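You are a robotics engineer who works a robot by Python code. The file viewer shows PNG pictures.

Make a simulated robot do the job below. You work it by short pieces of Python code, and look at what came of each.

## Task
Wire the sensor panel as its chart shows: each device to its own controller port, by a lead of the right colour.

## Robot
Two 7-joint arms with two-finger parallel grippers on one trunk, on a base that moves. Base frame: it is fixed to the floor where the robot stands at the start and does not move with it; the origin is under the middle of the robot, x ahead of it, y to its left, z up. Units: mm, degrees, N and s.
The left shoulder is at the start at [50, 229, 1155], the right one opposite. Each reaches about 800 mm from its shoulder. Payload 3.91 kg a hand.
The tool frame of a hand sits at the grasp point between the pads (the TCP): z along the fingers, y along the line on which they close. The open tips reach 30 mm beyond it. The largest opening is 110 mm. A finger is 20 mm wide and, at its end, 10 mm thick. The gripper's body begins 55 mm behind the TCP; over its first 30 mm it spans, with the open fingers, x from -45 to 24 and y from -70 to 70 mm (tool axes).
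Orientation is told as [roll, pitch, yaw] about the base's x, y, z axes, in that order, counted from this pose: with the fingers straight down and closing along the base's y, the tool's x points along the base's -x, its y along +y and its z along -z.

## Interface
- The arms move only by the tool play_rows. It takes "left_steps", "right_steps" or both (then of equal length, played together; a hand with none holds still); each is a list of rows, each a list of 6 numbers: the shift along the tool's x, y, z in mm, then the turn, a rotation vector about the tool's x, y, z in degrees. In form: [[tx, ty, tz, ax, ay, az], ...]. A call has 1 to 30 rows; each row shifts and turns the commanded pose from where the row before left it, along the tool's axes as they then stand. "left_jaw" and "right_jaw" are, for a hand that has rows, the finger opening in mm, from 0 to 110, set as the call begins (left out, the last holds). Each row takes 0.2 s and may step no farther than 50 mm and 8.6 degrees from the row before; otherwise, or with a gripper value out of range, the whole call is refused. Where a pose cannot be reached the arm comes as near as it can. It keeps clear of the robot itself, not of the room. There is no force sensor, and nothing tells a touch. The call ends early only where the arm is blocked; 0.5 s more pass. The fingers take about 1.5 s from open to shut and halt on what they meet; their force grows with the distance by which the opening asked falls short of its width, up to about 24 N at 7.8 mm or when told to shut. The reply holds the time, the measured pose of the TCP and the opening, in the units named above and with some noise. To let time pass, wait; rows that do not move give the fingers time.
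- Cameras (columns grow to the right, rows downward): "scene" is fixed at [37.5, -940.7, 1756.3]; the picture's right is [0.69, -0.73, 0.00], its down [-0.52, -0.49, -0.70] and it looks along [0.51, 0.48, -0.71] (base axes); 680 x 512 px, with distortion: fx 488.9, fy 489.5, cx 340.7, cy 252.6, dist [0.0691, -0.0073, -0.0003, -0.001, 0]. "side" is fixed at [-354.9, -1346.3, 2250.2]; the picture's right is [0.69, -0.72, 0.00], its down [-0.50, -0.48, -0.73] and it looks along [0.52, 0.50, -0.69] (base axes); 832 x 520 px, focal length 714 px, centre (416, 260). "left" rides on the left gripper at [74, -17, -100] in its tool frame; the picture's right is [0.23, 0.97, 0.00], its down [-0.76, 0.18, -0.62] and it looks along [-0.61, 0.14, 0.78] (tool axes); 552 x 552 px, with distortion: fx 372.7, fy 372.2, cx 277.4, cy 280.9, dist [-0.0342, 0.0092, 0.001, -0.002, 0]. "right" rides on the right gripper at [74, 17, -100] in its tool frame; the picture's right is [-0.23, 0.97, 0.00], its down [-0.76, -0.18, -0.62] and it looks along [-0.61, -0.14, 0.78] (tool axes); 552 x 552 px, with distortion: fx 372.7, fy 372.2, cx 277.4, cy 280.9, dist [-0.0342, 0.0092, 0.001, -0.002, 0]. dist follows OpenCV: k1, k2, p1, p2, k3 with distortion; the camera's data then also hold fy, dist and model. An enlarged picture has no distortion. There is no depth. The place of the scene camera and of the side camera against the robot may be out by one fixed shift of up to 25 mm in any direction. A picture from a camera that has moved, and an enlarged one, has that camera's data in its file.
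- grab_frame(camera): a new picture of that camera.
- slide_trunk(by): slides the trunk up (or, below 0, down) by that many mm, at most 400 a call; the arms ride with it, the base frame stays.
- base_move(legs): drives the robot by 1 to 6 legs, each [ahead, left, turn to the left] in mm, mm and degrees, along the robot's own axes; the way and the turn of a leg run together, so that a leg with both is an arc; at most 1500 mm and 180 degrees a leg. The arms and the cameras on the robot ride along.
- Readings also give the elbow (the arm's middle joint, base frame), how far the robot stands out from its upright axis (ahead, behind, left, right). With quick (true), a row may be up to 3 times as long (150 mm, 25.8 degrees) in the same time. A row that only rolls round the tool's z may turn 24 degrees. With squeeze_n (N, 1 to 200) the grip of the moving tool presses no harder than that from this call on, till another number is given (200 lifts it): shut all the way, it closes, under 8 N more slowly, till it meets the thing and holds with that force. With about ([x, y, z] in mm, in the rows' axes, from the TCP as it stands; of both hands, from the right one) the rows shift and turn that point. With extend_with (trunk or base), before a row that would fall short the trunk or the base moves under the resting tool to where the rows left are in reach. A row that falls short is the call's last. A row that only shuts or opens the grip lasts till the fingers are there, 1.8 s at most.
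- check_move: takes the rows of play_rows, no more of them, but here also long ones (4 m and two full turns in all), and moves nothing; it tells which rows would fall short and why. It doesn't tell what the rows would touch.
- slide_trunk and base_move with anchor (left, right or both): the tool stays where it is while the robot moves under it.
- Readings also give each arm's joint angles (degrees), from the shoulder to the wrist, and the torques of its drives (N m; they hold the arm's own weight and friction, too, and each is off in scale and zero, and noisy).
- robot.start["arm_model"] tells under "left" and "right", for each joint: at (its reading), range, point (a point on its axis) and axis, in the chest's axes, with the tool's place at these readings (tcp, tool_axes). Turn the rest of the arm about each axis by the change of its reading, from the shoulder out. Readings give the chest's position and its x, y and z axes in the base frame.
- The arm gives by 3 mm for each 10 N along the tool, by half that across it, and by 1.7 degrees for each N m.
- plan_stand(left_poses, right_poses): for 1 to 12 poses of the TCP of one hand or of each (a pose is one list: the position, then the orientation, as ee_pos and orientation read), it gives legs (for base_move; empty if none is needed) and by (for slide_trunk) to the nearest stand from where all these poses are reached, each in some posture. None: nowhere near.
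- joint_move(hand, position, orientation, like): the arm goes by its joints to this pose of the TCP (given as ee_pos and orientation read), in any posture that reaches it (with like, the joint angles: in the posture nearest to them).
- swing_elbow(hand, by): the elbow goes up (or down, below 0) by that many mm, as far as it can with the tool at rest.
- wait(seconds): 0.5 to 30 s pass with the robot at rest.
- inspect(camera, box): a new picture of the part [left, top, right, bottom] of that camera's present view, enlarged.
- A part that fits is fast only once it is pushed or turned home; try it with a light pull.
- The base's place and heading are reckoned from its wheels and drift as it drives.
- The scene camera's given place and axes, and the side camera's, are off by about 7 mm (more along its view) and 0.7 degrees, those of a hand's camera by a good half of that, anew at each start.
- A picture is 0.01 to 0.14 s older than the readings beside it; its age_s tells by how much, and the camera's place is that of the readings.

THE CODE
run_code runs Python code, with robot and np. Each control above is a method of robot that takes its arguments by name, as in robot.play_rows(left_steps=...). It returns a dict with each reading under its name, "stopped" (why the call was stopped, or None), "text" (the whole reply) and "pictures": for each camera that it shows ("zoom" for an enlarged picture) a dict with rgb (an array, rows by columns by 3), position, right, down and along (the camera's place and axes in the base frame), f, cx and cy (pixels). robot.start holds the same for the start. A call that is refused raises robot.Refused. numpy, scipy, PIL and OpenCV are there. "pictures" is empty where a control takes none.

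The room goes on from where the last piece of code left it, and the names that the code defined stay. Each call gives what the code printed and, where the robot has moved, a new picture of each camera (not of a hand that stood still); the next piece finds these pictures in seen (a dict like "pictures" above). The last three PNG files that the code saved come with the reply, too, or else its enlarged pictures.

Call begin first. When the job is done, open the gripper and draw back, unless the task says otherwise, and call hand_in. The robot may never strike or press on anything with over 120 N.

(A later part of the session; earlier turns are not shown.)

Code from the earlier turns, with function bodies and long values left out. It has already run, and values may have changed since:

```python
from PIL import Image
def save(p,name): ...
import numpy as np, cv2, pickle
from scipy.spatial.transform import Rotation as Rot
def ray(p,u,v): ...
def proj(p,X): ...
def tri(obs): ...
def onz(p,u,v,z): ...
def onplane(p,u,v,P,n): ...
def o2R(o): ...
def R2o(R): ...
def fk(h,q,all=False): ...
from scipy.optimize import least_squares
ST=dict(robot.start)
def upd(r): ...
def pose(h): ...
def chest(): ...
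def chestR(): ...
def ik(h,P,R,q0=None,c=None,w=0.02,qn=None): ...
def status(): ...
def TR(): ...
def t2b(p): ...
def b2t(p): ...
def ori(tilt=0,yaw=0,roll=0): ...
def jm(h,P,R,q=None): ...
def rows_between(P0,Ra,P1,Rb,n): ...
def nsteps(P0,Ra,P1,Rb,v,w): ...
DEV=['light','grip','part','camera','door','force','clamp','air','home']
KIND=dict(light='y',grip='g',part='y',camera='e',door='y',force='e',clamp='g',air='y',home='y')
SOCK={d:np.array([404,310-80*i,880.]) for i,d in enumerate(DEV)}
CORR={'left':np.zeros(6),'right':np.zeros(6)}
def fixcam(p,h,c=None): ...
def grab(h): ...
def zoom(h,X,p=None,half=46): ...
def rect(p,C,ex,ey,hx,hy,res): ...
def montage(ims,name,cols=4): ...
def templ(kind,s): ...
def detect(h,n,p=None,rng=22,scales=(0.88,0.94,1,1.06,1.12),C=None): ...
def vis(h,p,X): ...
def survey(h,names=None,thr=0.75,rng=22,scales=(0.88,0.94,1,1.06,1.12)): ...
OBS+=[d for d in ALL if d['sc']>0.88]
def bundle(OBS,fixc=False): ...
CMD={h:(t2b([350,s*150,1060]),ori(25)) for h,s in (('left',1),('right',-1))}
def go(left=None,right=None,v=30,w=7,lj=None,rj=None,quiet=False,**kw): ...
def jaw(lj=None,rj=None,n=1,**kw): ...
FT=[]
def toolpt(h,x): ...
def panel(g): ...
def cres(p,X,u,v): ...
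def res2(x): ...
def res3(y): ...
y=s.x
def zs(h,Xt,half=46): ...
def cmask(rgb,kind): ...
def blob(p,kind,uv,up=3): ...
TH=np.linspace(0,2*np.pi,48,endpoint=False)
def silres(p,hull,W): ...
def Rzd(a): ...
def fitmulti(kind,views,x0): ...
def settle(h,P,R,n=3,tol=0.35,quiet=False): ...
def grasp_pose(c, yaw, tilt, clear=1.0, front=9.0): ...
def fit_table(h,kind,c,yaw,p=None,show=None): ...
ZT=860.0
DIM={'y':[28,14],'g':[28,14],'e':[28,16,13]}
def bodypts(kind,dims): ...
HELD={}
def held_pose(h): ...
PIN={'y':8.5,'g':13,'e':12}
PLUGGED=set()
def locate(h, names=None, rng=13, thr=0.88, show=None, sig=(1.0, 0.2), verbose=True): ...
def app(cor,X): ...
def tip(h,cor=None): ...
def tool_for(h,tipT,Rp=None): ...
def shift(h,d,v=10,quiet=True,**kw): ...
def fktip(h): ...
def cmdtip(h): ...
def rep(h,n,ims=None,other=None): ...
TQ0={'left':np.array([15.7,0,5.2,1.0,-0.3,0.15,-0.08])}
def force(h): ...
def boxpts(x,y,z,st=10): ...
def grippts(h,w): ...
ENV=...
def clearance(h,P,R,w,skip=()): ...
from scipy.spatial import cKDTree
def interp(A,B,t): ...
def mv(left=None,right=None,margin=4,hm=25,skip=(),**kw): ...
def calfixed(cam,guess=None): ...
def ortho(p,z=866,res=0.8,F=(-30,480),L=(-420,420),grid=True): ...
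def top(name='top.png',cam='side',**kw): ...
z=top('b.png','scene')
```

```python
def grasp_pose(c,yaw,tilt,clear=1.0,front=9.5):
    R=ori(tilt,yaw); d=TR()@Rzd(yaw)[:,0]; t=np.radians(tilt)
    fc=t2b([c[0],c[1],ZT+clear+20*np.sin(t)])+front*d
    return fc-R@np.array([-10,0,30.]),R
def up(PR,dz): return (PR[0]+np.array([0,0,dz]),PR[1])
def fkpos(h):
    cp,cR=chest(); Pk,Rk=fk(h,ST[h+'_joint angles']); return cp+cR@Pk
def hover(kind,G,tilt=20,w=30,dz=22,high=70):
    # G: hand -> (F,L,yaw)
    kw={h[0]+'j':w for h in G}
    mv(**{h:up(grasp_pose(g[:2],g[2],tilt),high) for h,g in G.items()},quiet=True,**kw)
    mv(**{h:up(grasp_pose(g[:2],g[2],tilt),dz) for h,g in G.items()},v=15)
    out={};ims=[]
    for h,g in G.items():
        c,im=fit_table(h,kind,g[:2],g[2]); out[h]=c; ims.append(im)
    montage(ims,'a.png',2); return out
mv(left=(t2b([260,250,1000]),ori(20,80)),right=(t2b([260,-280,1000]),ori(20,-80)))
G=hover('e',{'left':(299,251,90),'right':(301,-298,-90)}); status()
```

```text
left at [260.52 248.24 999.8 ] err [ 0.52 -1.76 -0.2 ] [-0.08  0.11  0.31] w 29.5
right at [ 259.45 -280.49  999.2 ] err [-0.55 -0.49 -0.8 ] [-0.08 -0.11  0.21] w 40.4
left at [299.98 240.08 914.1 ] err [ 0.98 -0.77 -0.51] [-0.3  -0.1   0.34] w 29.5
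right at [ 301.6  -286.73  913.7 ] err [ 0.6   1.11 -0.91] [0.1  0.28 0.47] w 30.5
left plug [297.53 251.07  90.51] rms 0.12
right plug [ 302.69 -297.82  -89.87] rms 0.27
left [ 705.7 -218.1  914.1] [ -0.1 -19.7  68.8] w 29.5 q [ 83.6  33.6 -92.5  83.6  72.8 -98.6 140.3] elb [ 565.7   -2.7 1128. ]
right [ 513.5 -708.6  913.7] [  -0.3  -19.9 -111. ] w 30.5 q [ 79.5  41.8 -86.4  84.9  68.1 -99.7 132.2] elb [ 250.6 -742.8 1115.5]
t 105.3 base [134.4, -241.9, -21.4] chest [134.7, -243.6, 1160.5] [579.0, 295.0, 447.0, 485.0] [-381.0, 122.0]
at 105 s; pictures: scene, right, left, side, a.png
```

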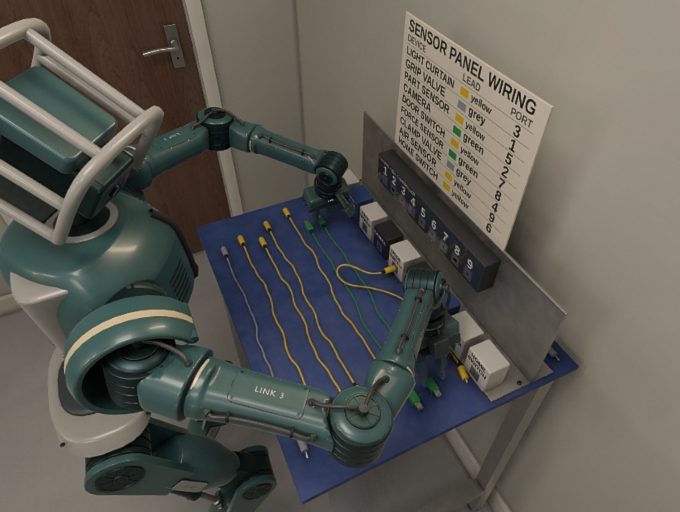

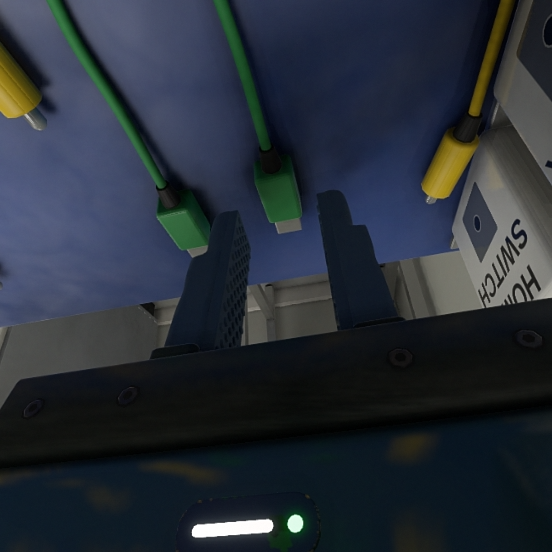

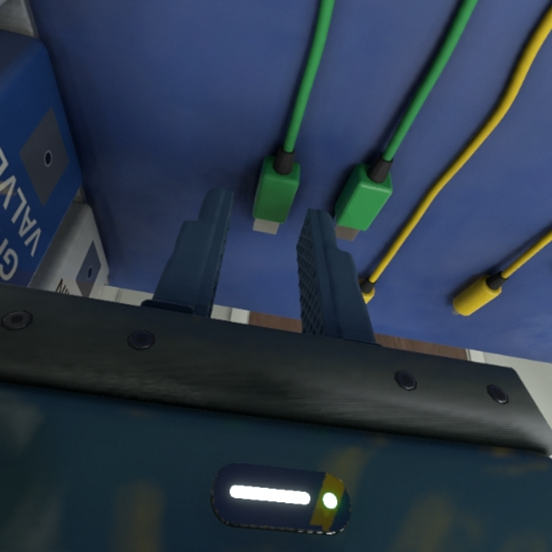

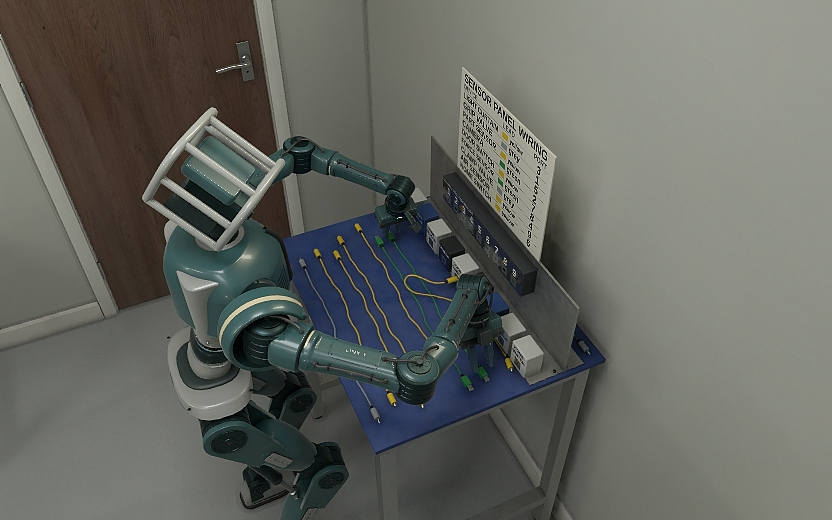

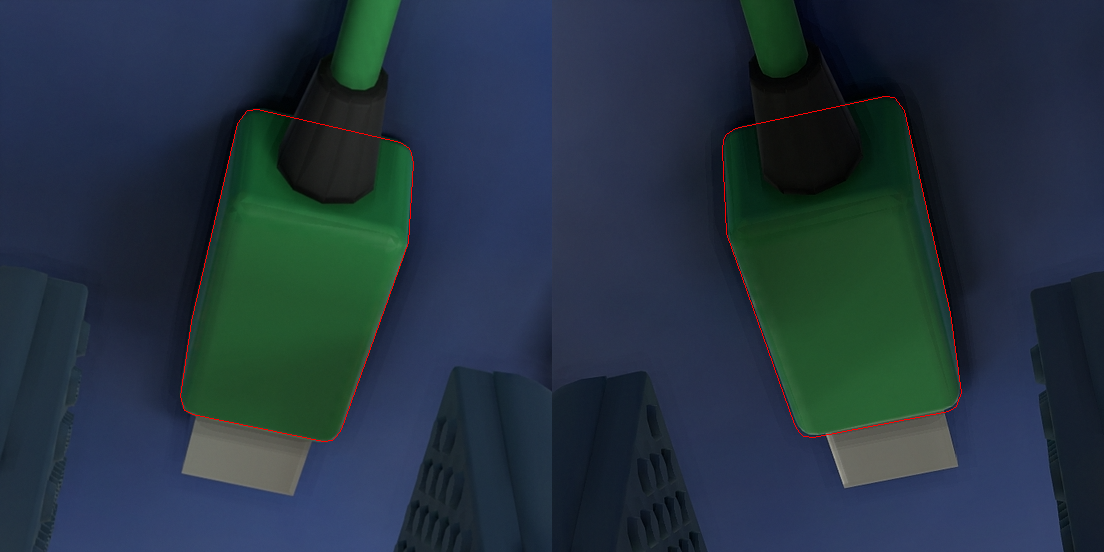

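```python
def pinpts(kind):
    L=PIN[kind]
    if kind=='e': return np.array([[x,y,z] for x in(14,14+L) for y in(-6,6) for z in(-4,4)])
    r=2.7 if kind=='y' else 1.75
    return np.array([[x,rr*np.cos(t),rr*np.sin(t)] for x,rr in((14,r),(14+L-1.3,r),(14+L,r*0.55)) for t in TH])
def overlay(z,kind,C,Rp,gain=1.5):
    im=np.clip(z['rgb']*gain,0,255).astype(np.uint8)
    for pts,col in((bodypts(kind,DIM[kind]),(255,0,0)),(pinpts(kind),(0,255,255))):
        cv2.polylines(im,[cv2.convexHull(proj(z,pts@Rp.T+C).astype(np.float32)).round().astype(np.int32)],True,col,1)
    return im
def show_held(h,cam=None):
    cam=cam or h; C,Rp=held_pose(h); z=fixcam(zoom(cam,C+Rp[:,0]*5,half=50),cam); return overlay(z,HELD[h]['kind'],C,Rp)
def grip(kind,G,tilt=20,lift=30,refit=True):
    T={}
    for h,c in G.items():
        P,R=grasp_pose(c[:2],c[2],tilt); off=(CMD[h][0]-pose(h)[0])*[1,1,0.4]; T[h]=(P+off,R)
    go(**{h:up(t,5) for h,t in T.items()},v=8,quiet=True); go(**T,v=4)
    ims=[]
    for h,c in G.items():
        if refit: c,im=fit_table(h,kind,c[:2],c[2])
        P,R=pose(h); C=R.T@(t2b([c[0],c[1],ZT+DIM[kind][-1]/2])-P); print(h,'plug in tool',C,'fk dz',(fkpos(h)-P)[2])
        C[1]=0; x=R.T@TR()@Rzd(c[2])[:,0]; x[1]=0; x/=np.linalg.norm(x); y=np.array([0,1.,0])
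        HELD[h]=dict(kind=kind,c=C,R=np.stack([x,y,np.cross(x,y)],1))
    jaw(**{h[0]+'j':0 for h in G}); upd(robot.wait(seconds=0.5))
    go(**{h:up(CMD[h],lift) for h in G},v=10)
    montage([show_held(h) for h in G],'a.png',2)
grip('e',G)
```

```text
left at [297.57 240.2  891.9 ] err [ 0.93 -1.48 -0.92] [-0.3  -0.1   0.33] w 29.5
right at [ 301.79 -289.13  893.1 ] err [-0.27 -0.35  0.12] [-0.1   0.19  0.37] w 30.5
left plug [296.85 252.45  90.49] rms 0.17
left plug in tool [-2.98  0.58 28.05] fk dz 1.672303399247994
right plug [ 301.96 -300.77  -89.73] rms 0.08
right plug in tool [-1.79  0.15 28.98] fk dz 0.3887081712281315
widths 15.1 14.9
left at [295.26 240.04 922.3 ] err [-1.38 -1.64 -0.52] [-0.3  -0.1   0.33] w 15.1
right at [ 301.88 -287.16  920.8 ] err [-0.19  1.61 -2.18] [0.1  0.28 0.34] w 14.9
at 109 s; pictures: scene, right, left, side, a.png
```

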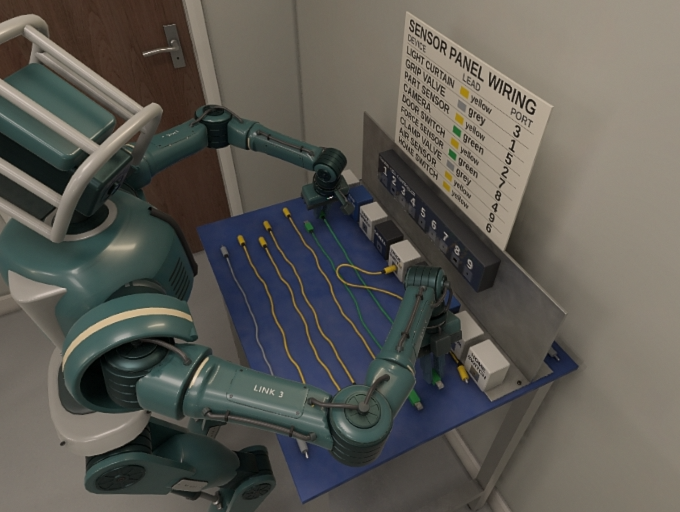

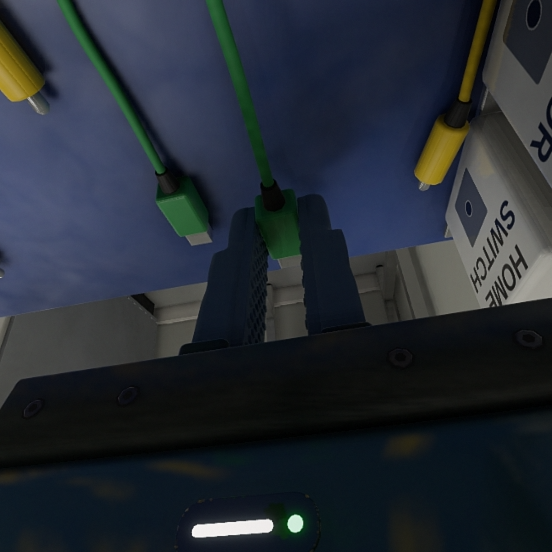

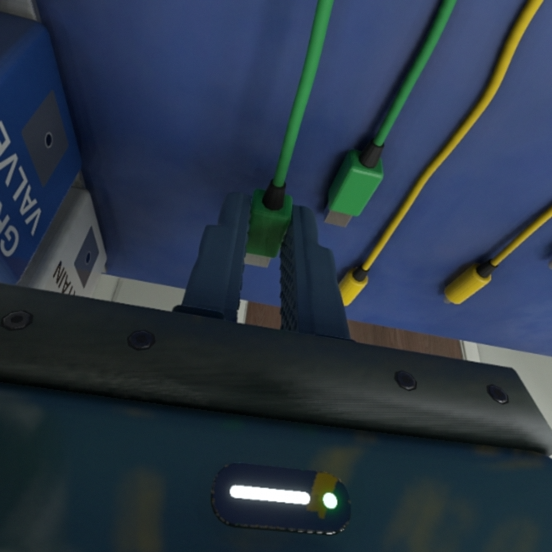

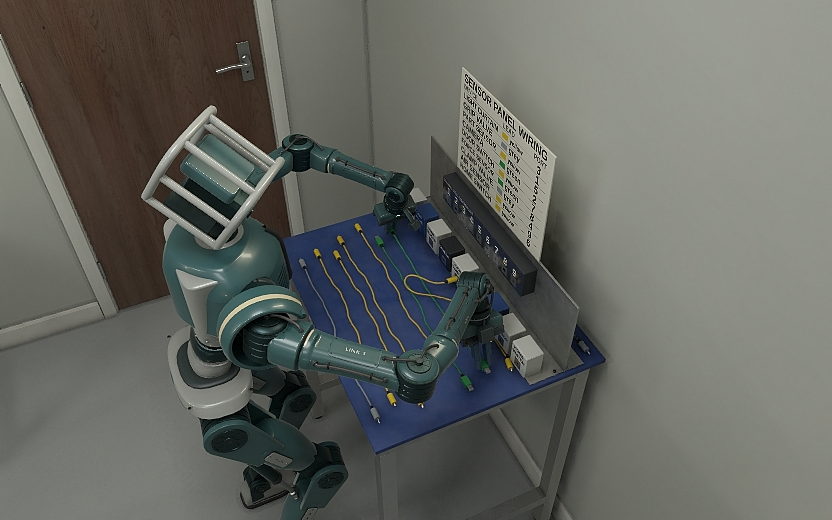

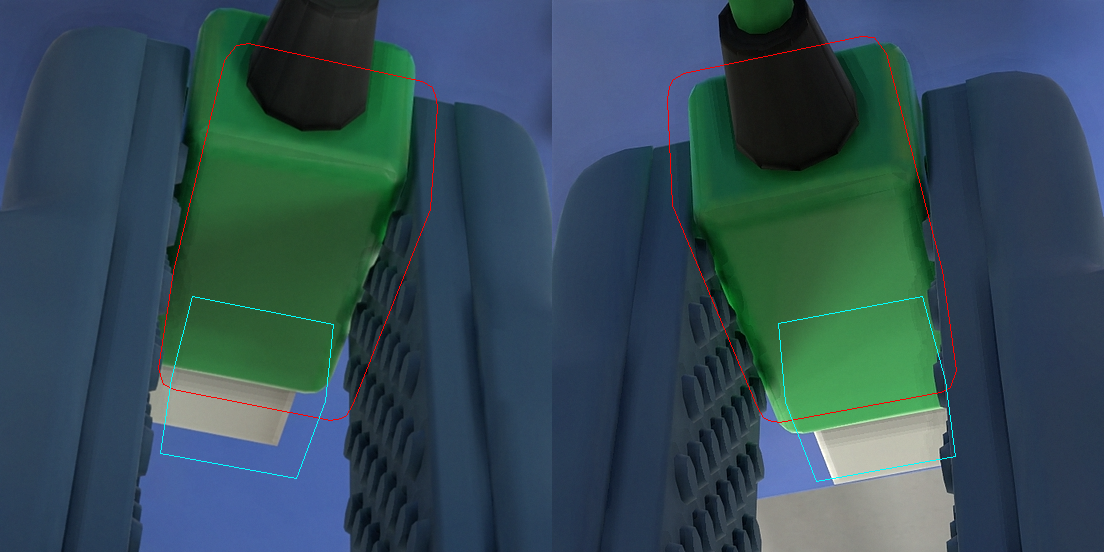

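```python
def camM(p): return np.stack([p['right'],p['down'],p['along']],1)
NOM={}
for h in ('left','right'):
    S_=[(z,PR) for hh,s_,w,z,PR in FT if hh==h][::2]+[(grab(h),pose(h)),(robot.start['pictures'][h],(np.array(robot.start[h+'_ee_pos']),o2R(robot.start[h+'_orientation'])))]
    for z,(P,R) in S_: print(h,R.T@(z['position']-P),Rot.from_matrix(R.T@camM(z)).as_rotvec(degrees=True))
    NOM[h]=(np.array([74,-17 if h=='left' else 17,-100.]),Rot.from_matrix(np.array([R.T@camM(z) for z,(P,R) in S_])).mean().as_matrix())
def toolc(h,p):  # p: raw picture data
    R=Rot.from_matrix(camM(p)).as_matrix()@NOM[h][1].T; return np.array(p['position'])-R@NOM[h][0],R
FT=[(h,s_,w,z,toolc(h,z)) for h,s_,w,z,PR in FT]
s=least_squares(res3,y,loss='soft_l1',f_scale=2); y2=s.x; n=2*len(OBS)
print(y[:17]);print(y2[:17],np.sqrt(np.mean(s.fun[:n]**2))*0.1,s.fun[n:n+24]*0.25, np.std(y2[17:].reshape(-1,6),0))
```

```text
left [  73.72  -16.88 -101.25] [-32.42 -25.89  73.74]
left [  73.71  -16.88 -101.35] [-32.42 -25.9   73.75]
left [  73.6   -19.2  -100.67] [-32.44 -25.82  73.79]
left [ 74.2 -17.8 -99.2] [-32.58 -25.73  73.74]
right [  74.1    16.03 -100.48] [-27.27 -34.42  98.88]
right [  74.1    16.03 -100.48] [-27.27 -34.42  98.88]
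right [  72.41   17.66 -100.33] [-27.34 -34.54  98.67]
right [  73.67   16.88 -101.84] [-27.38 -34.71  98.73]
[   4.8     3.6    -7.28    0.29   -0.05   -0.1    -0.44    1.3    -4.69   -0.42   -0.01   -0.3   696.49 -472.62  886.3   -21.57    0.79]
[   4.63    4.55   -7.73    0.29   -0.06   -0.08   -1.17    1.46   -5.12   -0.43   -0.07   -0.28  696.11 -472.99  886.94  -21.61    0.76] 0.019798492698289646 [-0.06  0.01  0.01  0.18 -0.06 -0.03 -0.11  0.07  0.06 -0.13  0.21  0.23 -0.04 -0.13  0.02  0.55 -0.19 -0.09  0.3  -0.08 -0.08 -0.21 -0.07 -0.14] [0.43 0.38 0.62 0.06 0.05 0.05]
at 109 s; pictures: none, as the robot has not moved
```

```python
CORR['left']=y2[:6].copy();CORR['right']=y2[6:12].copy()
TA=float(y2[15]); ZS=float(y2[14]); TO=y2[12:15]-TR()@np.array([385,0,ZS]); ZT=860.5
for i,d in enumerate(DEV): SOCK[d]=np.array([385,(4-i)*80,ZS])
for i in range(1,10): SOCK['p%d'%i]=np.array([445,(5-i)*44,ZS+125])
def held_pose(h,p=None):
    P,R=pose(h) if p is None else toolc(h,p); H=HELD[h]; return P+R@H['c'],R@H['R']
def fit_held(h,sig=(3,0.6,1.0),verbose=True):
    H=HELD[h]; kind=H['kind']; p=grab(h); C,Rp=held_pose(h,p); zr=zoom(h,C+Rp[:,0]*4,p,half=50); z=fixcam(zr,h); P,R=toolc(h,zr)
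    hull=blob(z,kind,proj(z,C),up=1); B=bodypts(kind,DIM[kind]); c0,R0h=H['c'].copy(),H['R'].copy()
    def PR(x): return c0+R0h@np.array([x[0],x[1],x[2]]), R0h@Rot.from_euler('yz',[x[3],x[4]],degrees=True).as_matrix()
    def f(x):
        c,Rh=PR(x); r=silres(z,hull,(B@Rh.T+c)@R.T+P)/0.2
        r=np.where(r>0,np.sqrt(np.log1p(r**2))*0.7,r)/2
        return np.r_[r,x[0]/sig[0],c[1]/0.3,x[2]/sig[1],x[3]/sig[2],x[4]/0.7]
    best=min((least_squares(f,[a,0,0,0,0]) for a in(-2,0,2)),key=lambda s:s.cost)
    c,Rh=PR(best.x); HELD[h]=dict(kind=kind,c=c,R=Rh)
    if verbose: print(h,'held',c,'delta',best.x,'cost',round(best.cost,1))
    return overlay(z,kind,P+R@c,R@Rh)
montage([fit_held('left'),fit_held('right')],'a.png',2)
```

```text
left held [-0.7   0.08 27.53] delta [-2.32  0.08 -0.28  0.54 -0.22] cost 3.9
right held [-0.41 -0.27 28.23] delta [-1.55 -0.27  0.23 -0.17 -0.2 ] cost 4.8
at 109 s; pictures: a.png
```

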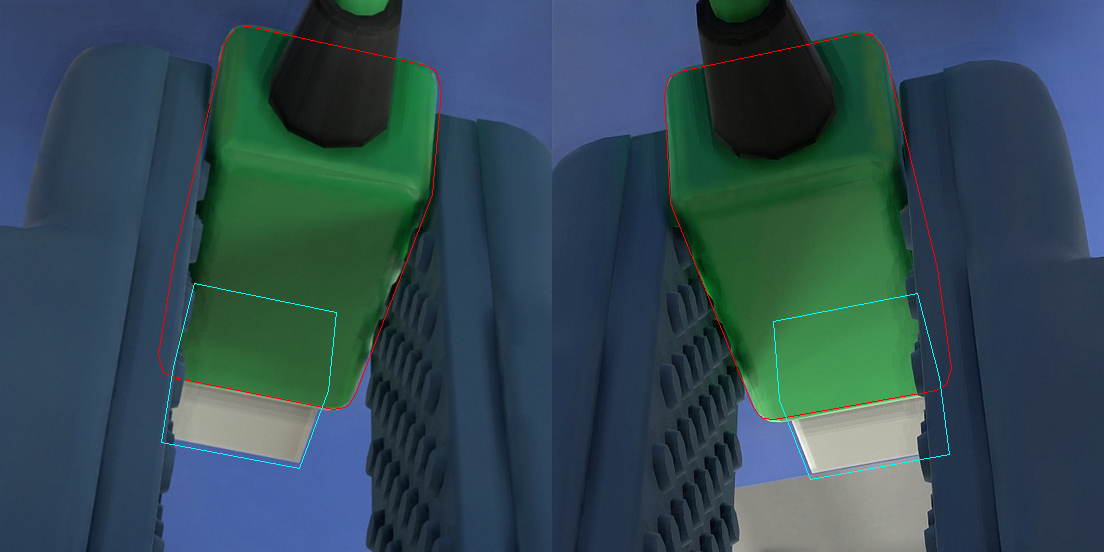

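```python
def sh2(dl=None,dr=None,**kw):
    return mv(**{h:(CMD[h][0]+TR()@np.array(d,float),CMD[h][1]) for h,d in(('left',dl),('right',dr)) if d is not None},**kw)
sh2([0,0,25],[0,0,25],v=12)
sh2([-130,0,0],[-130,0,0],v=15)
z=top('a.png','side')
```

```text
left at [297.01 240.59 948.2 ] err [ 0.29 -1.51  0.38] [-0.3  -0.1   0.33] w 15.1
right at [ 302.95 -287.64  947.2 ] err [ 0.49  0.7  -0.78] [-0.    0.47  0.27] w 14.9
left at [166.74 240.63 946.6 ] err [ 0.03 -1.48 -1.22] [-0.1   0.19  0.53] w 15.1
right at [ 171.17 -288.42  946.6 ] err [-1.28 -0.08 -1.38] [0.1  0.28 0.24] w 14.9
at 113 s; pictures: scene, right, left, side, a.png
```

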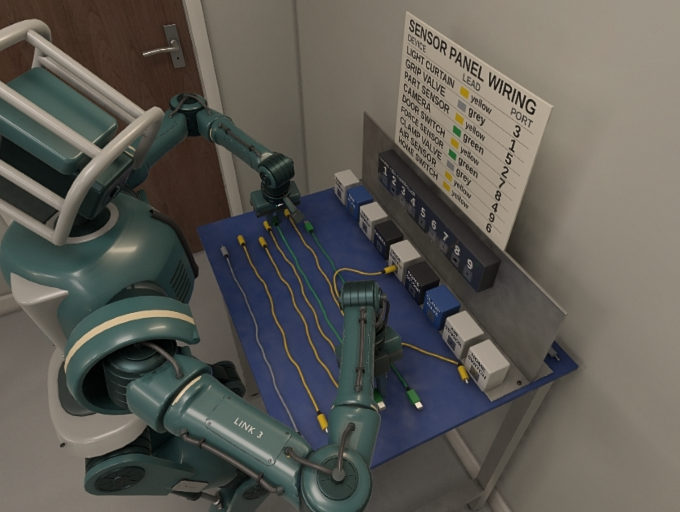

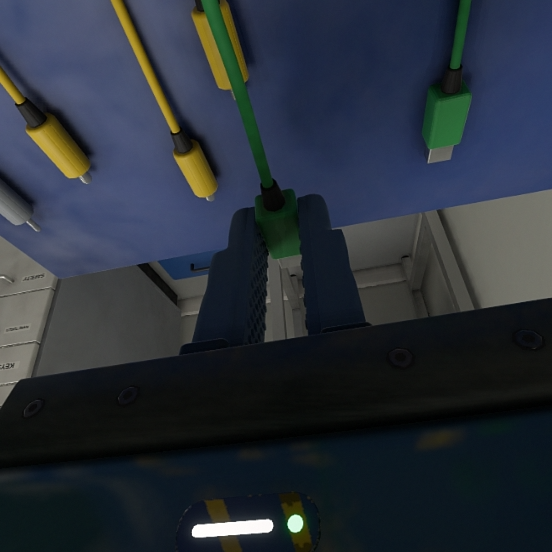

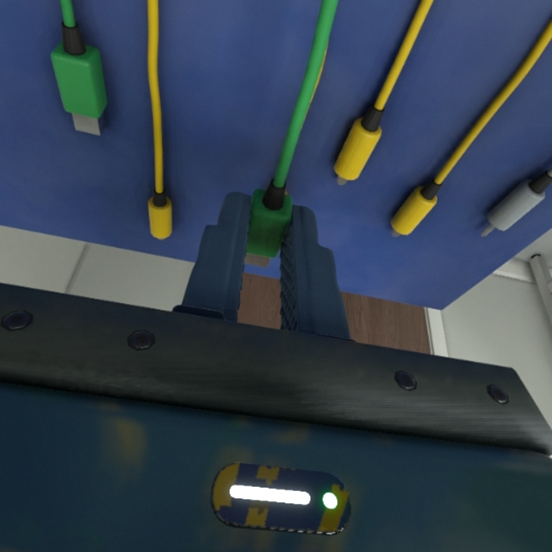

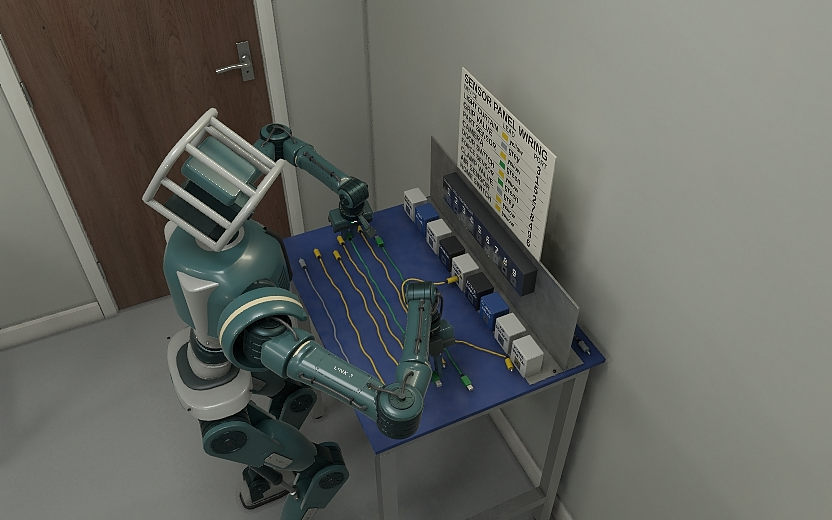

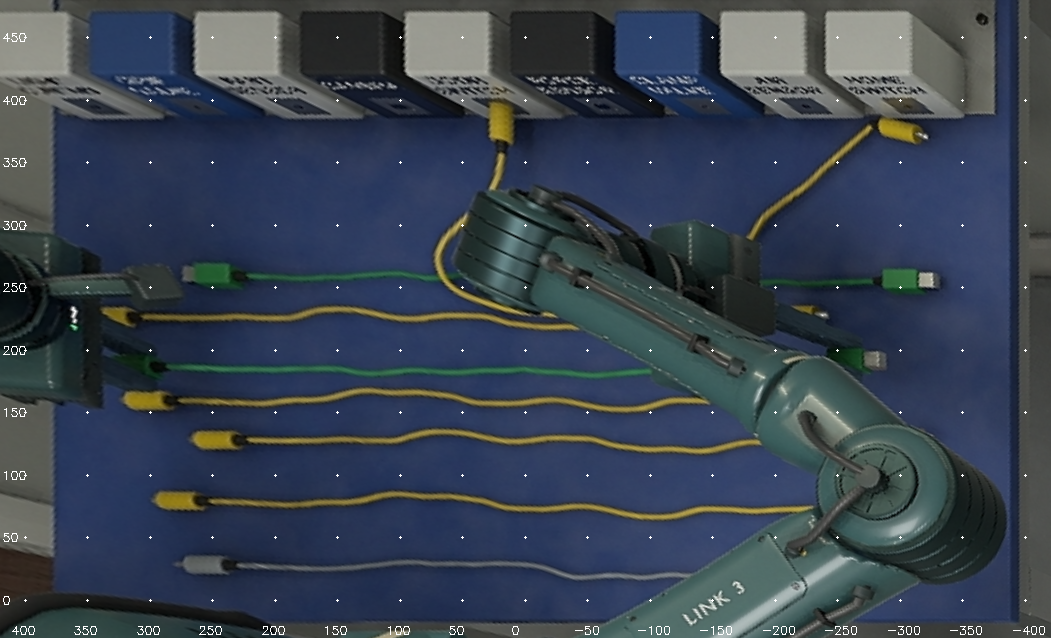

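```python
def tipl(h): H=HELD[h]; return H['c']+H['R'][:,0]*(14+PIN[H['kind']])
def locate(h,names=None,rng=13,thr=0.88,show=None,sig=(0.55,0.09),verbose=False):
    # returns best tool pose in the panel-true base frame, and the sockets used
    p=grab(h); obs=[]; Pc,Rc_=toolc(h,p); Pr,Rr=pose(h)
    for n in names or SOCK:
        if n in PLUGGED: continue
        if vis(h,p,t2b(SOCK[n])):
            d=detect(h,n,p,rng+(5 if KIND[n]=='e' else 0),(0.94,))
            if show is not None: show.append(cv2.resize(d['im'],(200,200)))
            if d['sc']>thr: obs.append(d)
    c0=fixcam(p,h)['position']; m=0.4*(Pr-Pc)
    def cam(d,x):
        q=dict(fixcam(d['cam'],h)); Rc=Rot.from_rotvec(np.radians(x[3:])).as_matrix()
        q['position']=c0+x[:3]
        for k in('right','down','along'): q[k]=Rc@q[k]
        return q
    def f(x):
        o=[]
        for d in obs: o+=cres(cam(d,x),t2b(SOCK[d['n']]),d['u'],d['v'])
        return np.r_[np.array(o)/0.05,(x[:3]-m)/sig[0],x[3:]/sig[1]]
    s=least_squares(f,np.zeros(6),loss='soft_l1',f_scale=3); Rc=Rot.from_rotvec(np.radians(s.x[3:])).as_matrix()
    if verbose: print(h,'locate',[d['n'] for d in obs],s.x[:3]@TR(),s.x[3:]@TR(),'rms',np.sqrt(np.mean(s.fun[:-6]**2))*0.05 if obs else None)
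    return Rc@(Pc-c0)+c0+s.x[:3],Rc@Rc_,[d['n'] for d in obs]
def tiperr(h,n,**kw):
    P,R,used=locate(h,**kw); return b2t(P+R@tipl(h))-SOCK[n],used,TR().T@R@HELD[h]['R']
def cmdtip(h): P,R=CMD[h]; return b2t(P+R@tipl(h))
def readtip(h): P,R=pose(h); return b2t(P+R@tipl(h))
def snap(h,n,cam=None,gain=1.5):
    cam=cam or h; z=zs(cam,SOCK[n]-[10,0,0],half=46); im=np.clip(z['rgb']*gain,0,255).astype(np.uint8)
    return cv2.resize(im[::-1,::-1] if cam in('left','right') else im,(368,368))
def approach(h,n,ims=None,gap=5):
    mv(**{h:tool_for(h,SOCK[n]-[22,0,0])},v=12,quiet=True,margin=2)
    e,u,Rp=tiperr(h,n,verbose=True); print(' far',e,'ang',Rot.from_matrix(Rp).as_rotvec(degrees=True))
    shift(h,[-gap-e[0],-0.7*e[1],-0.7*e[2]],v=5)
    for k in range(5):
        e,u,Rp=tiperr(h,n); print(' near',e,u,'cmd',cmdtip(h)-SOCK[n])
        if np.hypot(e[1],e[2])<0.8: break
        shift(h,[-4,-0.7*e[1],-0.7*e[2]],v=5); shift(h,[4-0.7*(e[0]+gap),0,0],v=3)
    if ims is not None: ims.append(snap(h,n))
    return e
def push(h,n,e0,ims=None,fmax=19):
    upd(robot.wait(seconds=0.5)); TQ0[h]=np.array(ST[h+'_joint torques']); L=PIN[HELD[h]['kind']]; d=e0[0]; hist=[]
    while d<L+9:
        st=3 if d<L else 2; shift(h,[st,0,0],v=1.6); d+=st
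        e,u,Rp=tiperr(h,n); F=force(h); print(' push %.1f'%d,'vis',e,len(u),'read',readtip(h)-SOCK[n],'F',F); hist.append(e[0])
        if F[0]>fmax or (F[0]>11 and e[0]<1.8): break
    if ims is not None: ims.append(snap(h,n))
    return e,F,d
mv(left=(t2b([170,200,1090]),ori(20,70)),right=(t2b([170,-270,1090]),ori(20,-70)),v=20)
mv(left=(t2b([240,-20,1060]),ori(20,0)),right=(t2b([210,-330,1080]),ori(20,-10)),v=20)
mv(left=tool_for('left',SOCK['force']-[60,0,-40]),right=(t2b([210,-350,1050]),ori(20,-10)),v=20)
ims=[cv2.resize(fit_held('left'),(368,368))]
e=approach('left','force',ims); montage(ims,'a.png'); status()
```

```text
left at [ 170.89  197.31 1088.9 ] err [ 0.89 -2.69 -1.1 ] [-0.13 -0.05  0.47] w 15.1
right at [ 170.66 -270.01 1088.6 ] err [ 0.66 -0.01 -1.4 ] [0.09 0.03 0.21] w 14.9
left at [ 241.35  -19.69 1061.2 ] err [1.35 0.31 1.2 ] [-0.47  0.3   0.44] w 15.1
right at [ 210.9  -330.33 1080.3 ] err [ 0.9  -0.33  0.3 ] [0.03 0.2  0.41] w 14.9
left at [291.35 -80.77 953.6 ] err [ 2.53 -0.65  1.08] [-0.56  0.03  0.38] w 15.1
right at [ 209.78 -349.49 1050.8 ] err [-0.22  0.51  0.8 ] [0.2  0.07 0.38] w 14.9
left held [-0.9  -0.05 27.76] delta [ 0.27 -0.13 -0.15  0.04  0.17] cost 2.7
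left locate ['camera'] [ 0.04 -0.61 -0.02] [ 0.   -0.05 -0.08] rms 0.004165019874361695
 far [-18.9   -1.26   0.97] ang [-0.47  0.14  0.43]
 near [-4.71  0.24  0.87] [] cmd [-8.1   0.88 -0.68]
 near [-5.63 -0.72 -0.37] [] cmd [-8.3   0.71 -1.29]
 near [-4.93  0.8   0.7 ] [] cmd [-7.86  1.21 -1.03]
 near [-5.4  -1.47  0.04] [] cmd [-7.91  0.66 -1.52]
 near [-4.54  0.96  0.53] [] cmd [-7.63  1.68 -1.55]
left [ 628.2 -533.5  911.3] [ -0.6 -20.1 -20.8] w 15.1 q [  91.    -7.9 -105.7   57.7   80.2  -68.9   70.3] elb [ 524.5 -219.6 1154.2]
right [ 404.5 -733.4 1050.5] [  0.2 -19.9 -31.3] w 14.9 q [ 116.2   77.5 -104.5  118.5   85.   -84.5   50.7] elb [  64.4 -780.3 1187.3]
t 129.7 base [134.4, -241.9, -21.4] chest [133.5, -244.6, 1155.0] [587.0, 295.0, 295.0, 592.0] [-375.0, 128.0]
at 130 s; pictures: scene, right, left, side, a.png
```

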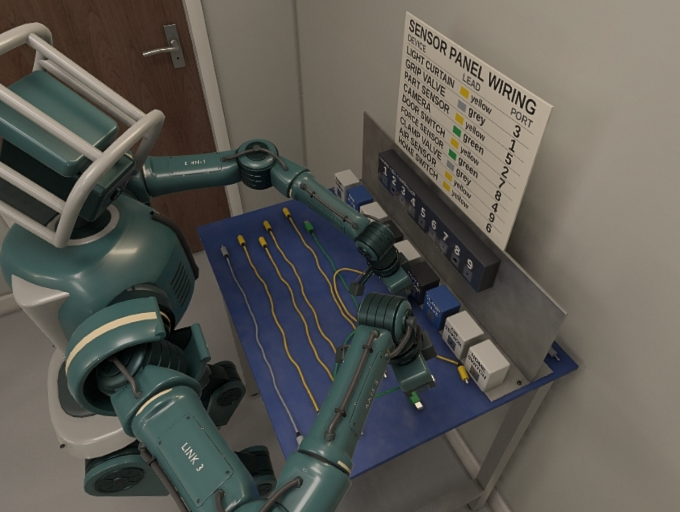

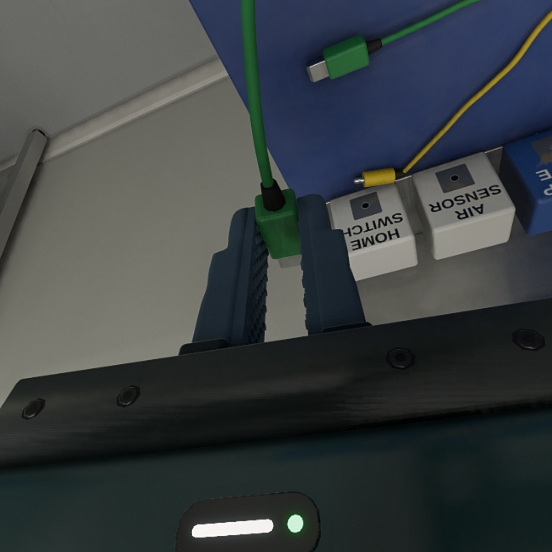

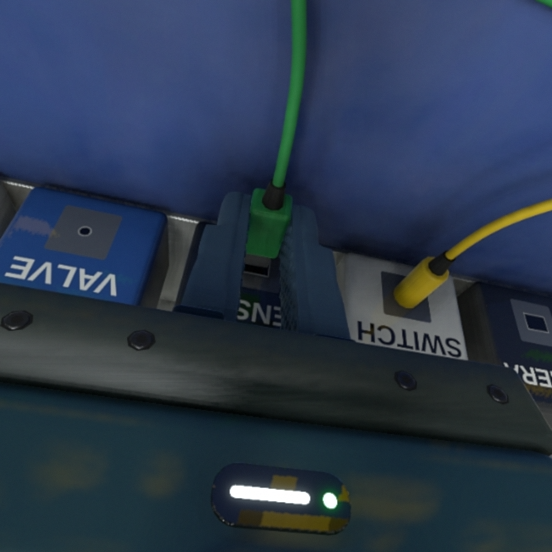

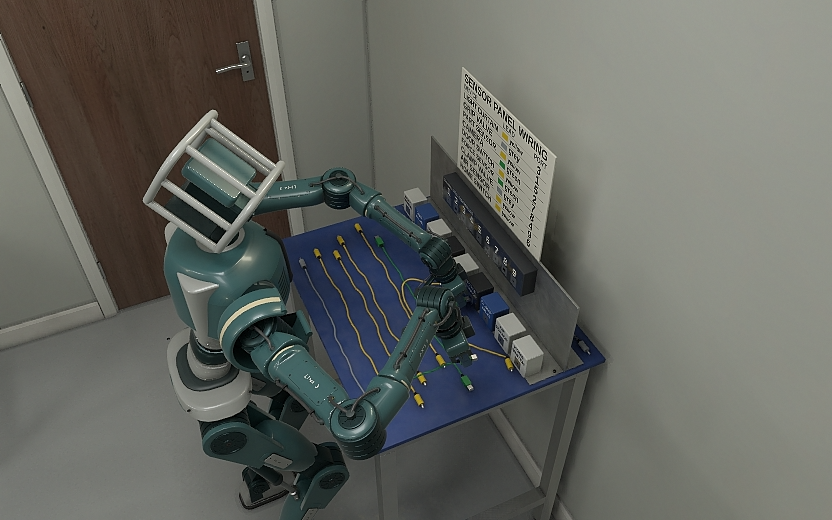

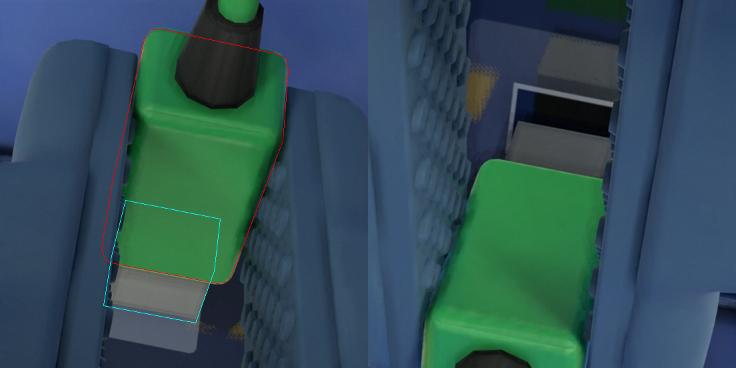

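```python
from scipy.ndimage import map_coordinates, gaussian_filter1d
PLATE=13.0; RING={'y':3.65,'g':2.65}; RECT=(6.9,4.9)
def samples(n):
    o=[]
    for t in(-9,-4.5,0,4.5,9):
        o+=[((PLATE,t),(1,0),0),((-PLATE,t),(-1,0),0),((t,PLATE),(0,1),0),((t,-PLATE),(0,-1),0)]
    if n not in PLUGGED:
        if KIND[n]=='e':
            for t in(-4,0,4): o+=[((t,RECT[1]),(0,1),1),((t,-RECT[1]),(0,-1),1)]
            for t in(-2,2): o+=[((RECT[0],t),(1,0),1),((-RECT[0],t),(-1,0),1)]
        else:
            for a in np.arange(8)*np.pi/4: o.append(((RING[KIND[n]]*np.cos(a),RING[KIND[n]]*np.sin(a)),(np.cos(a),np.sin(a)),2))
    return o
def edges(h,n,p,pre=np.zeros(3),srch=3.0):
    C=t2b(SOCK[n]); zr=zoom(h,C-pre,p,half=52); z=dict(fixcam(zr,h)); z['position']=z['position']+pre
    ex=TR()[:,1];ey=np.array([0,0,1.]); im=rect(z,C,ex,ey,20,20,0.1).astype(np.float32); out=[]
    ss=np.arange(-srch-1,srch+1.01,0.1)
    for (a,b),(na,nb),ty in samples(n):
        tt=np.linspace(-1,1,9)*(1.8 if ty<2 else 0.6)
        A=a+ss[:,None]*na-tt[None]*nb; B=b+ss[:,None]*nb+tt[None]*na
        S=np.stack([map_coordinates(im[...,c],[(B+20)/0.1,(A+20)/0.1],order=1) for c in range(3)],-1)
        if S.sum(-1).min()<1: continue
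        rs=[]
        for half in(S[:,:4].mean(1),S[:,5:].mean(1)):
            if ty==0: rs.append(np.linalg.norm(gaussian_filter1d(half,1.6,axis=0,order=1),axis=1))
            else: rs.append(-gaussian_filter1d(half.mean(1),2.8,order=2)*4)
        r=np.minimum(*rs); r[:10]=0;r[-10:]=0
        pk=[i for i in range(11,len(r)-11) if r[i]>=r[i-1] and r[i]>r[i+1] and r[i]>0.7 and r[i]>0.35*r.max()]
        pk=sorted(pk,key=lambda i:-r[i])[:2]; rr=rs[0]+rs[1]; cand=[]
        for i in pk:
            i=i-1+int(np.argmax(rr[i-1:i+2])); den=rr[i-1]-2*rr[i]+rr[i+1]
            cand.append(ss[i]+(0.1*np.clip(0.5*(rr[i-1]-rr[i+1])/den,-1,1) if den<0 else 0))
        if cand: out.append(dict(n=n,X=C+a*ex+b*ey,N=na*ex+nb*ey,s=np.array(cand),ty=ty))
    return out,im
BIAS={'left':np.zeros(3),'right':np.zeros(3)}
def vis2(h,p,X):
    u,v=proj(fixcam(p,h),X)
    if ((X-p['position'])@p['along'])<30: return False
    return 5<u<547 and 5<v<(375-0.125*u if h=='right' else 280+0.155*u)+10
def locate(h,names=None,show=None,sig=(0.6,0.09),verbose=False,srch=3.0,nmax=5):
    p=grab(h); Pc,Rc_=toolc(h,p); Pr,Rr=pose(h); c0=fixcam(p,h)['position']; m=0.4*(Pr-Pc)+BIAS[h]; E=[]; ims={}
    ns=[n for n in names or SOCK if vis2(h,p,t2b(SOCK[n])-m)]; ns=sorted(ns,key=lambda n:np.linalg.norm(t2b(SOCK[n])-Pr))[:nmax]
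    for n in ns:
        e,ims[n]=edges(h,n,p,m,srch); E+=e
    if len(E)<6: return Pc+m,Rc_,[]
    c1=c0+m; nf=TR()[:,0]; X=np.array([e['X'] for e in E]); N=np.array([e['N'] for e in E]); Sx=np.array([np.r_[e['s'],e['s']][:2] if len(e['s'])<2 else e['s'] for e in E])
    def rr(x):
        Rc=Rot.from_rotvec(np.radians(x[3:])).as_matrix(); o=c1+x[:3]; res=[]
        for j in(0,1):
            d=(X+Sx[:,j:j+1]*N-c1)@Rc.T; Y=o+d*(((X-o)@nf)/(d@nf))[:,None]; res.append(((Y-X)*N).sum(1))
        res=np.array(res); return res[np.abs(res).argmin(0),np.arange(len(X))]
    g=np.arange(-srch,srch+.01,0.25); best=max(((np.exp(-(rr(np.r_[TR()@[0,a,b],0,0,0])/0.35)**2).sum(),a,b) for a in g for b in g))
    x=np.r_[TR()@[0,best[1],best[2]],0,0,0]
    for sc in(0.5,0.25,0.12):
        def f(x):
            r=rr(x); return np.r_[np.sign(r)*np.sqrt(np.log1p((r/sc)**2))*sc/0.14,x[:3]/sig[0],x[3:]/sig[1]]
        x=least_squares(f,x).x
    r=rr(x); inl=np.abs(r)<0.25; Rc=Rot.from_rotvec(np.radians(x[3:])).as_matrix()
    used={n:int(sum(i and e['n']==n for i,e in zip(inl,E))) for n in ns}
    locate.last=(x[:3]+m-0.4*(Pr-Pc),x[3:],r,E,inl)
    if verbose: print(h,'locate',used,locate.last[0]@TR(),x[3:]@TR(),'rms %.2f'%np.sqrt(np.mean(r[inl]**2)),'of',len(E))
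    if show is not None:
        for n in ns:
            im=np.clip(ims[n]*1.6,0,255).astype(np.uint8); C=t2b(SOCK[n])
            for e,i in zip(E,inl):
                if e['n']==n:
                    Y=(e['X']+e['s'][0]*e['N']-C)@TR(); cv2.circle(im,(int(200+Y[1]*10),int(200+Y[2]*10)),3,(0,255,0) if i else (255,0,0),-1)
            show.append(cv2.resize(im[::-1,::-1],(300,300)))
    return Rc@(Pc-c0)+c1+x[:3],Rc@Rc_,used
ims=[]; print(tiperr('left','force',show=ims,verbose=True)[:2])
def dimrep():
    _,_,r,E,inl=locate.last
    for ty in(0,1,2): 
        a=[x for x,e in zip(r,E) if e['ty']==ty and abs(x)<0.6]
        if a: print(ty,len(a),np.median(a).round(2),np.std(a).round(2))
dimrep(); print(tiperr('right','force',show=ims,verbose=True)[:2]); dimrep(); montage(ims,'a.png',5)
```

```text
left locate {'force': 12, 'clamp': 22, 'door': 13, 'camera': 19} [-0.65  0.06  0.13] [-0.02 -0.03  0.13] rms 0.08 of 92
(array([-5.14, -0.59, -0.07]), {'force': 12, 'clamp': 22, 'door': 13, 'camera': 19})
0 55 0.05 0.11
1 12 -0.1 0.11
2 8 -0.09 0.13
right locate {'home': 19, 'air': 20} [ 0.64  0.09 -0.27] [ 0.01 -0.06 -0.01] rms 0.07 of 56
(array([-138.61, -276.73,  136.68]), {'home': 19, 'air': 20})
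0 40 0.03 0.15
2 16 -0.23 0.17
at 130 s; pictures: a.png
```

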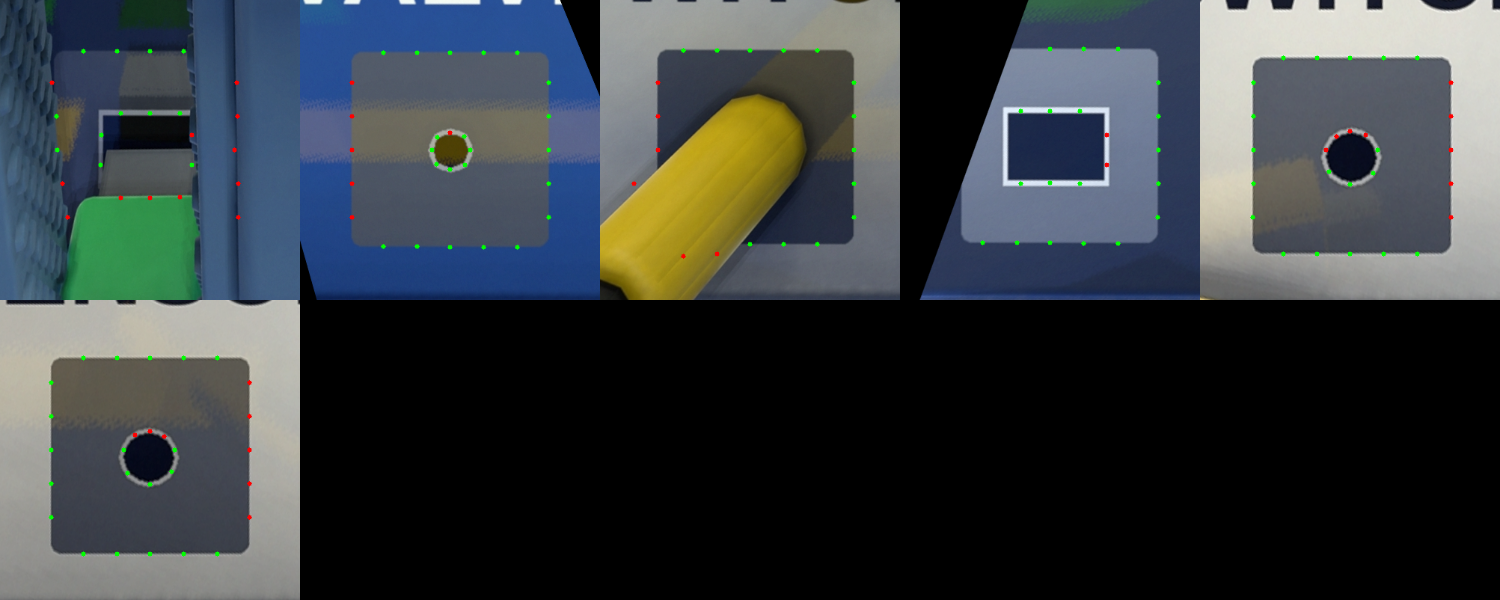

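```python
RING={'y':3.45,'g':2.55}; RECT=(6.8,4.8)
def samples(n):
    o=[]
    for t in(-9,-4.5,0,4.5,9):
        o+=[((13.15,t),(1,0),0),((-13.15,t),(-1,0),0),((t,13.02),(0,1),0),((t,-13.02),(0,-1),0)]
    if n not in PLUGGED:
        if KIND[n]=='e':
            for t in(-4,0,4): o+=[((t,RECT[1]),(0,1),1),((t,-RECT[1]),(0,-1),1)]
            for t in(-2,2): o+=[((RECT[0],t),(1,0),1),((-RECT[0],t),(-1,0),1)]
        else:
            for a in np.arange(8)*np.pi/4: o.append(((RING[KIND[n]]*np.cos(a),RING[KIND[n]]*np.sin(a)),(np.cos(a),np.sin(a)),2))
    return o
e,u,_=tiperr('left','force',verbose=True); dimrep(); print(e)
def push(h,n,e0,ims=None,fmax=19):
    upd(robot.wait(seconds=0.5)); TQ0[h]=np.array(ST[h+'_joint torques']); L=PIN[HELD[h]['kind']]; d=e0[0]
    while d<L+11:
        st=3 if d<L else 2; shift(h,[st,0,0],v=1.6); d+=st
        e,u,Rp=tiperr(h,n); F=force(h); print(' push %.1f'%d,'vis',e,sum(u.values()) if u else 0,'read',readtip(h)-SOCK[n],'F',F)
        if F[0]>fmax or (F[0]>11 and e[0]<1.8): break
    if ims is not None: ims.append(snap(h,n))
    return e,F,d
ims=[]; e,F,d=push('left','force',e,ims); ims.append(snap('left','force','side')); ims.append(cv2.resize(fit_held('left'),(368,368))); montage(ims,'a.png')
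```

```text
left locate {'force': 11, 'clamp': 28, 'door': 16, 'camera': 19} [-0.61 -0.07  0.16] [-0.03 -0.01  0.13] rms 0.07 of 92
0 58 0.03 0.09
1 14 -0.03 0.22
2 8 0.04 0.13
[-5.13 -0.72 -0.08]
 push -2.1 vis [-2.85 -0.56 -0.18] 70 read [-2.23  0.21 -0.88] F [-0.12 -0.45 -0.23]
 push 0.9 vis [ 0.4  -0.34 -0.19] 68 read [-0.57 -1.28 -0.68] F [-0.52 -0.22  0.37]
 push 3.9 vis [ 2.57 -0.19 -0.11] 67 read [ 2.9  -0.58  0.06] F [ 2.56 -1.86  0.04]
 push 6.9 vis [ 5.38 -0.1  -0.14] 51 read [6.67 0.55 0.06] F [ 3.48 -2.26 -0.95]
 push 9.9 vis [ 6.34 -0.14 -0.11] 50 read [6.01 0.3  0.57] F [ 6.72 -2.94 -0.6 ]
 push 12.9 vis [ 7.59 -0.22 -0.15] 48 read [ 7.66 -0.44 -1.8 ] F [10.68 -4.38 -0.78]
 push 14.9 vis [ 9.88 -0.16 -0.16] 46 read [ 9.93 -0.06 -0.96] F [10.29 -4.1  -1.47]
 push 16.9 vis [12.06 -0.18 -0.14] 46 read [12.75  0.26 -2.12] F [10.59 -4.11 -0.86]
 push 18.9 vis [12.14 -0.25 -0.2 ] 44 read [12.88  0.37 -2.05] F [13.8  -5.37 -1.25]
 push 20.9 vis [12.19 -0.14 -0.21] 48 read [12.93  0.28 -2.11] F [16.42 -6.   -1.33]
 push 22.9 vis [12.25 -0.21 -0.2 ] 46 read [13.    0.26 -2.14] F [21.6  -7.48 -1.6 ]
left held [-0.93  0.   27.81] delta [ 0.04  0.06 -0.03 -0.18  0.15] cost 2.4
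at 138 s; pictures: scene, left, side, a.png
```

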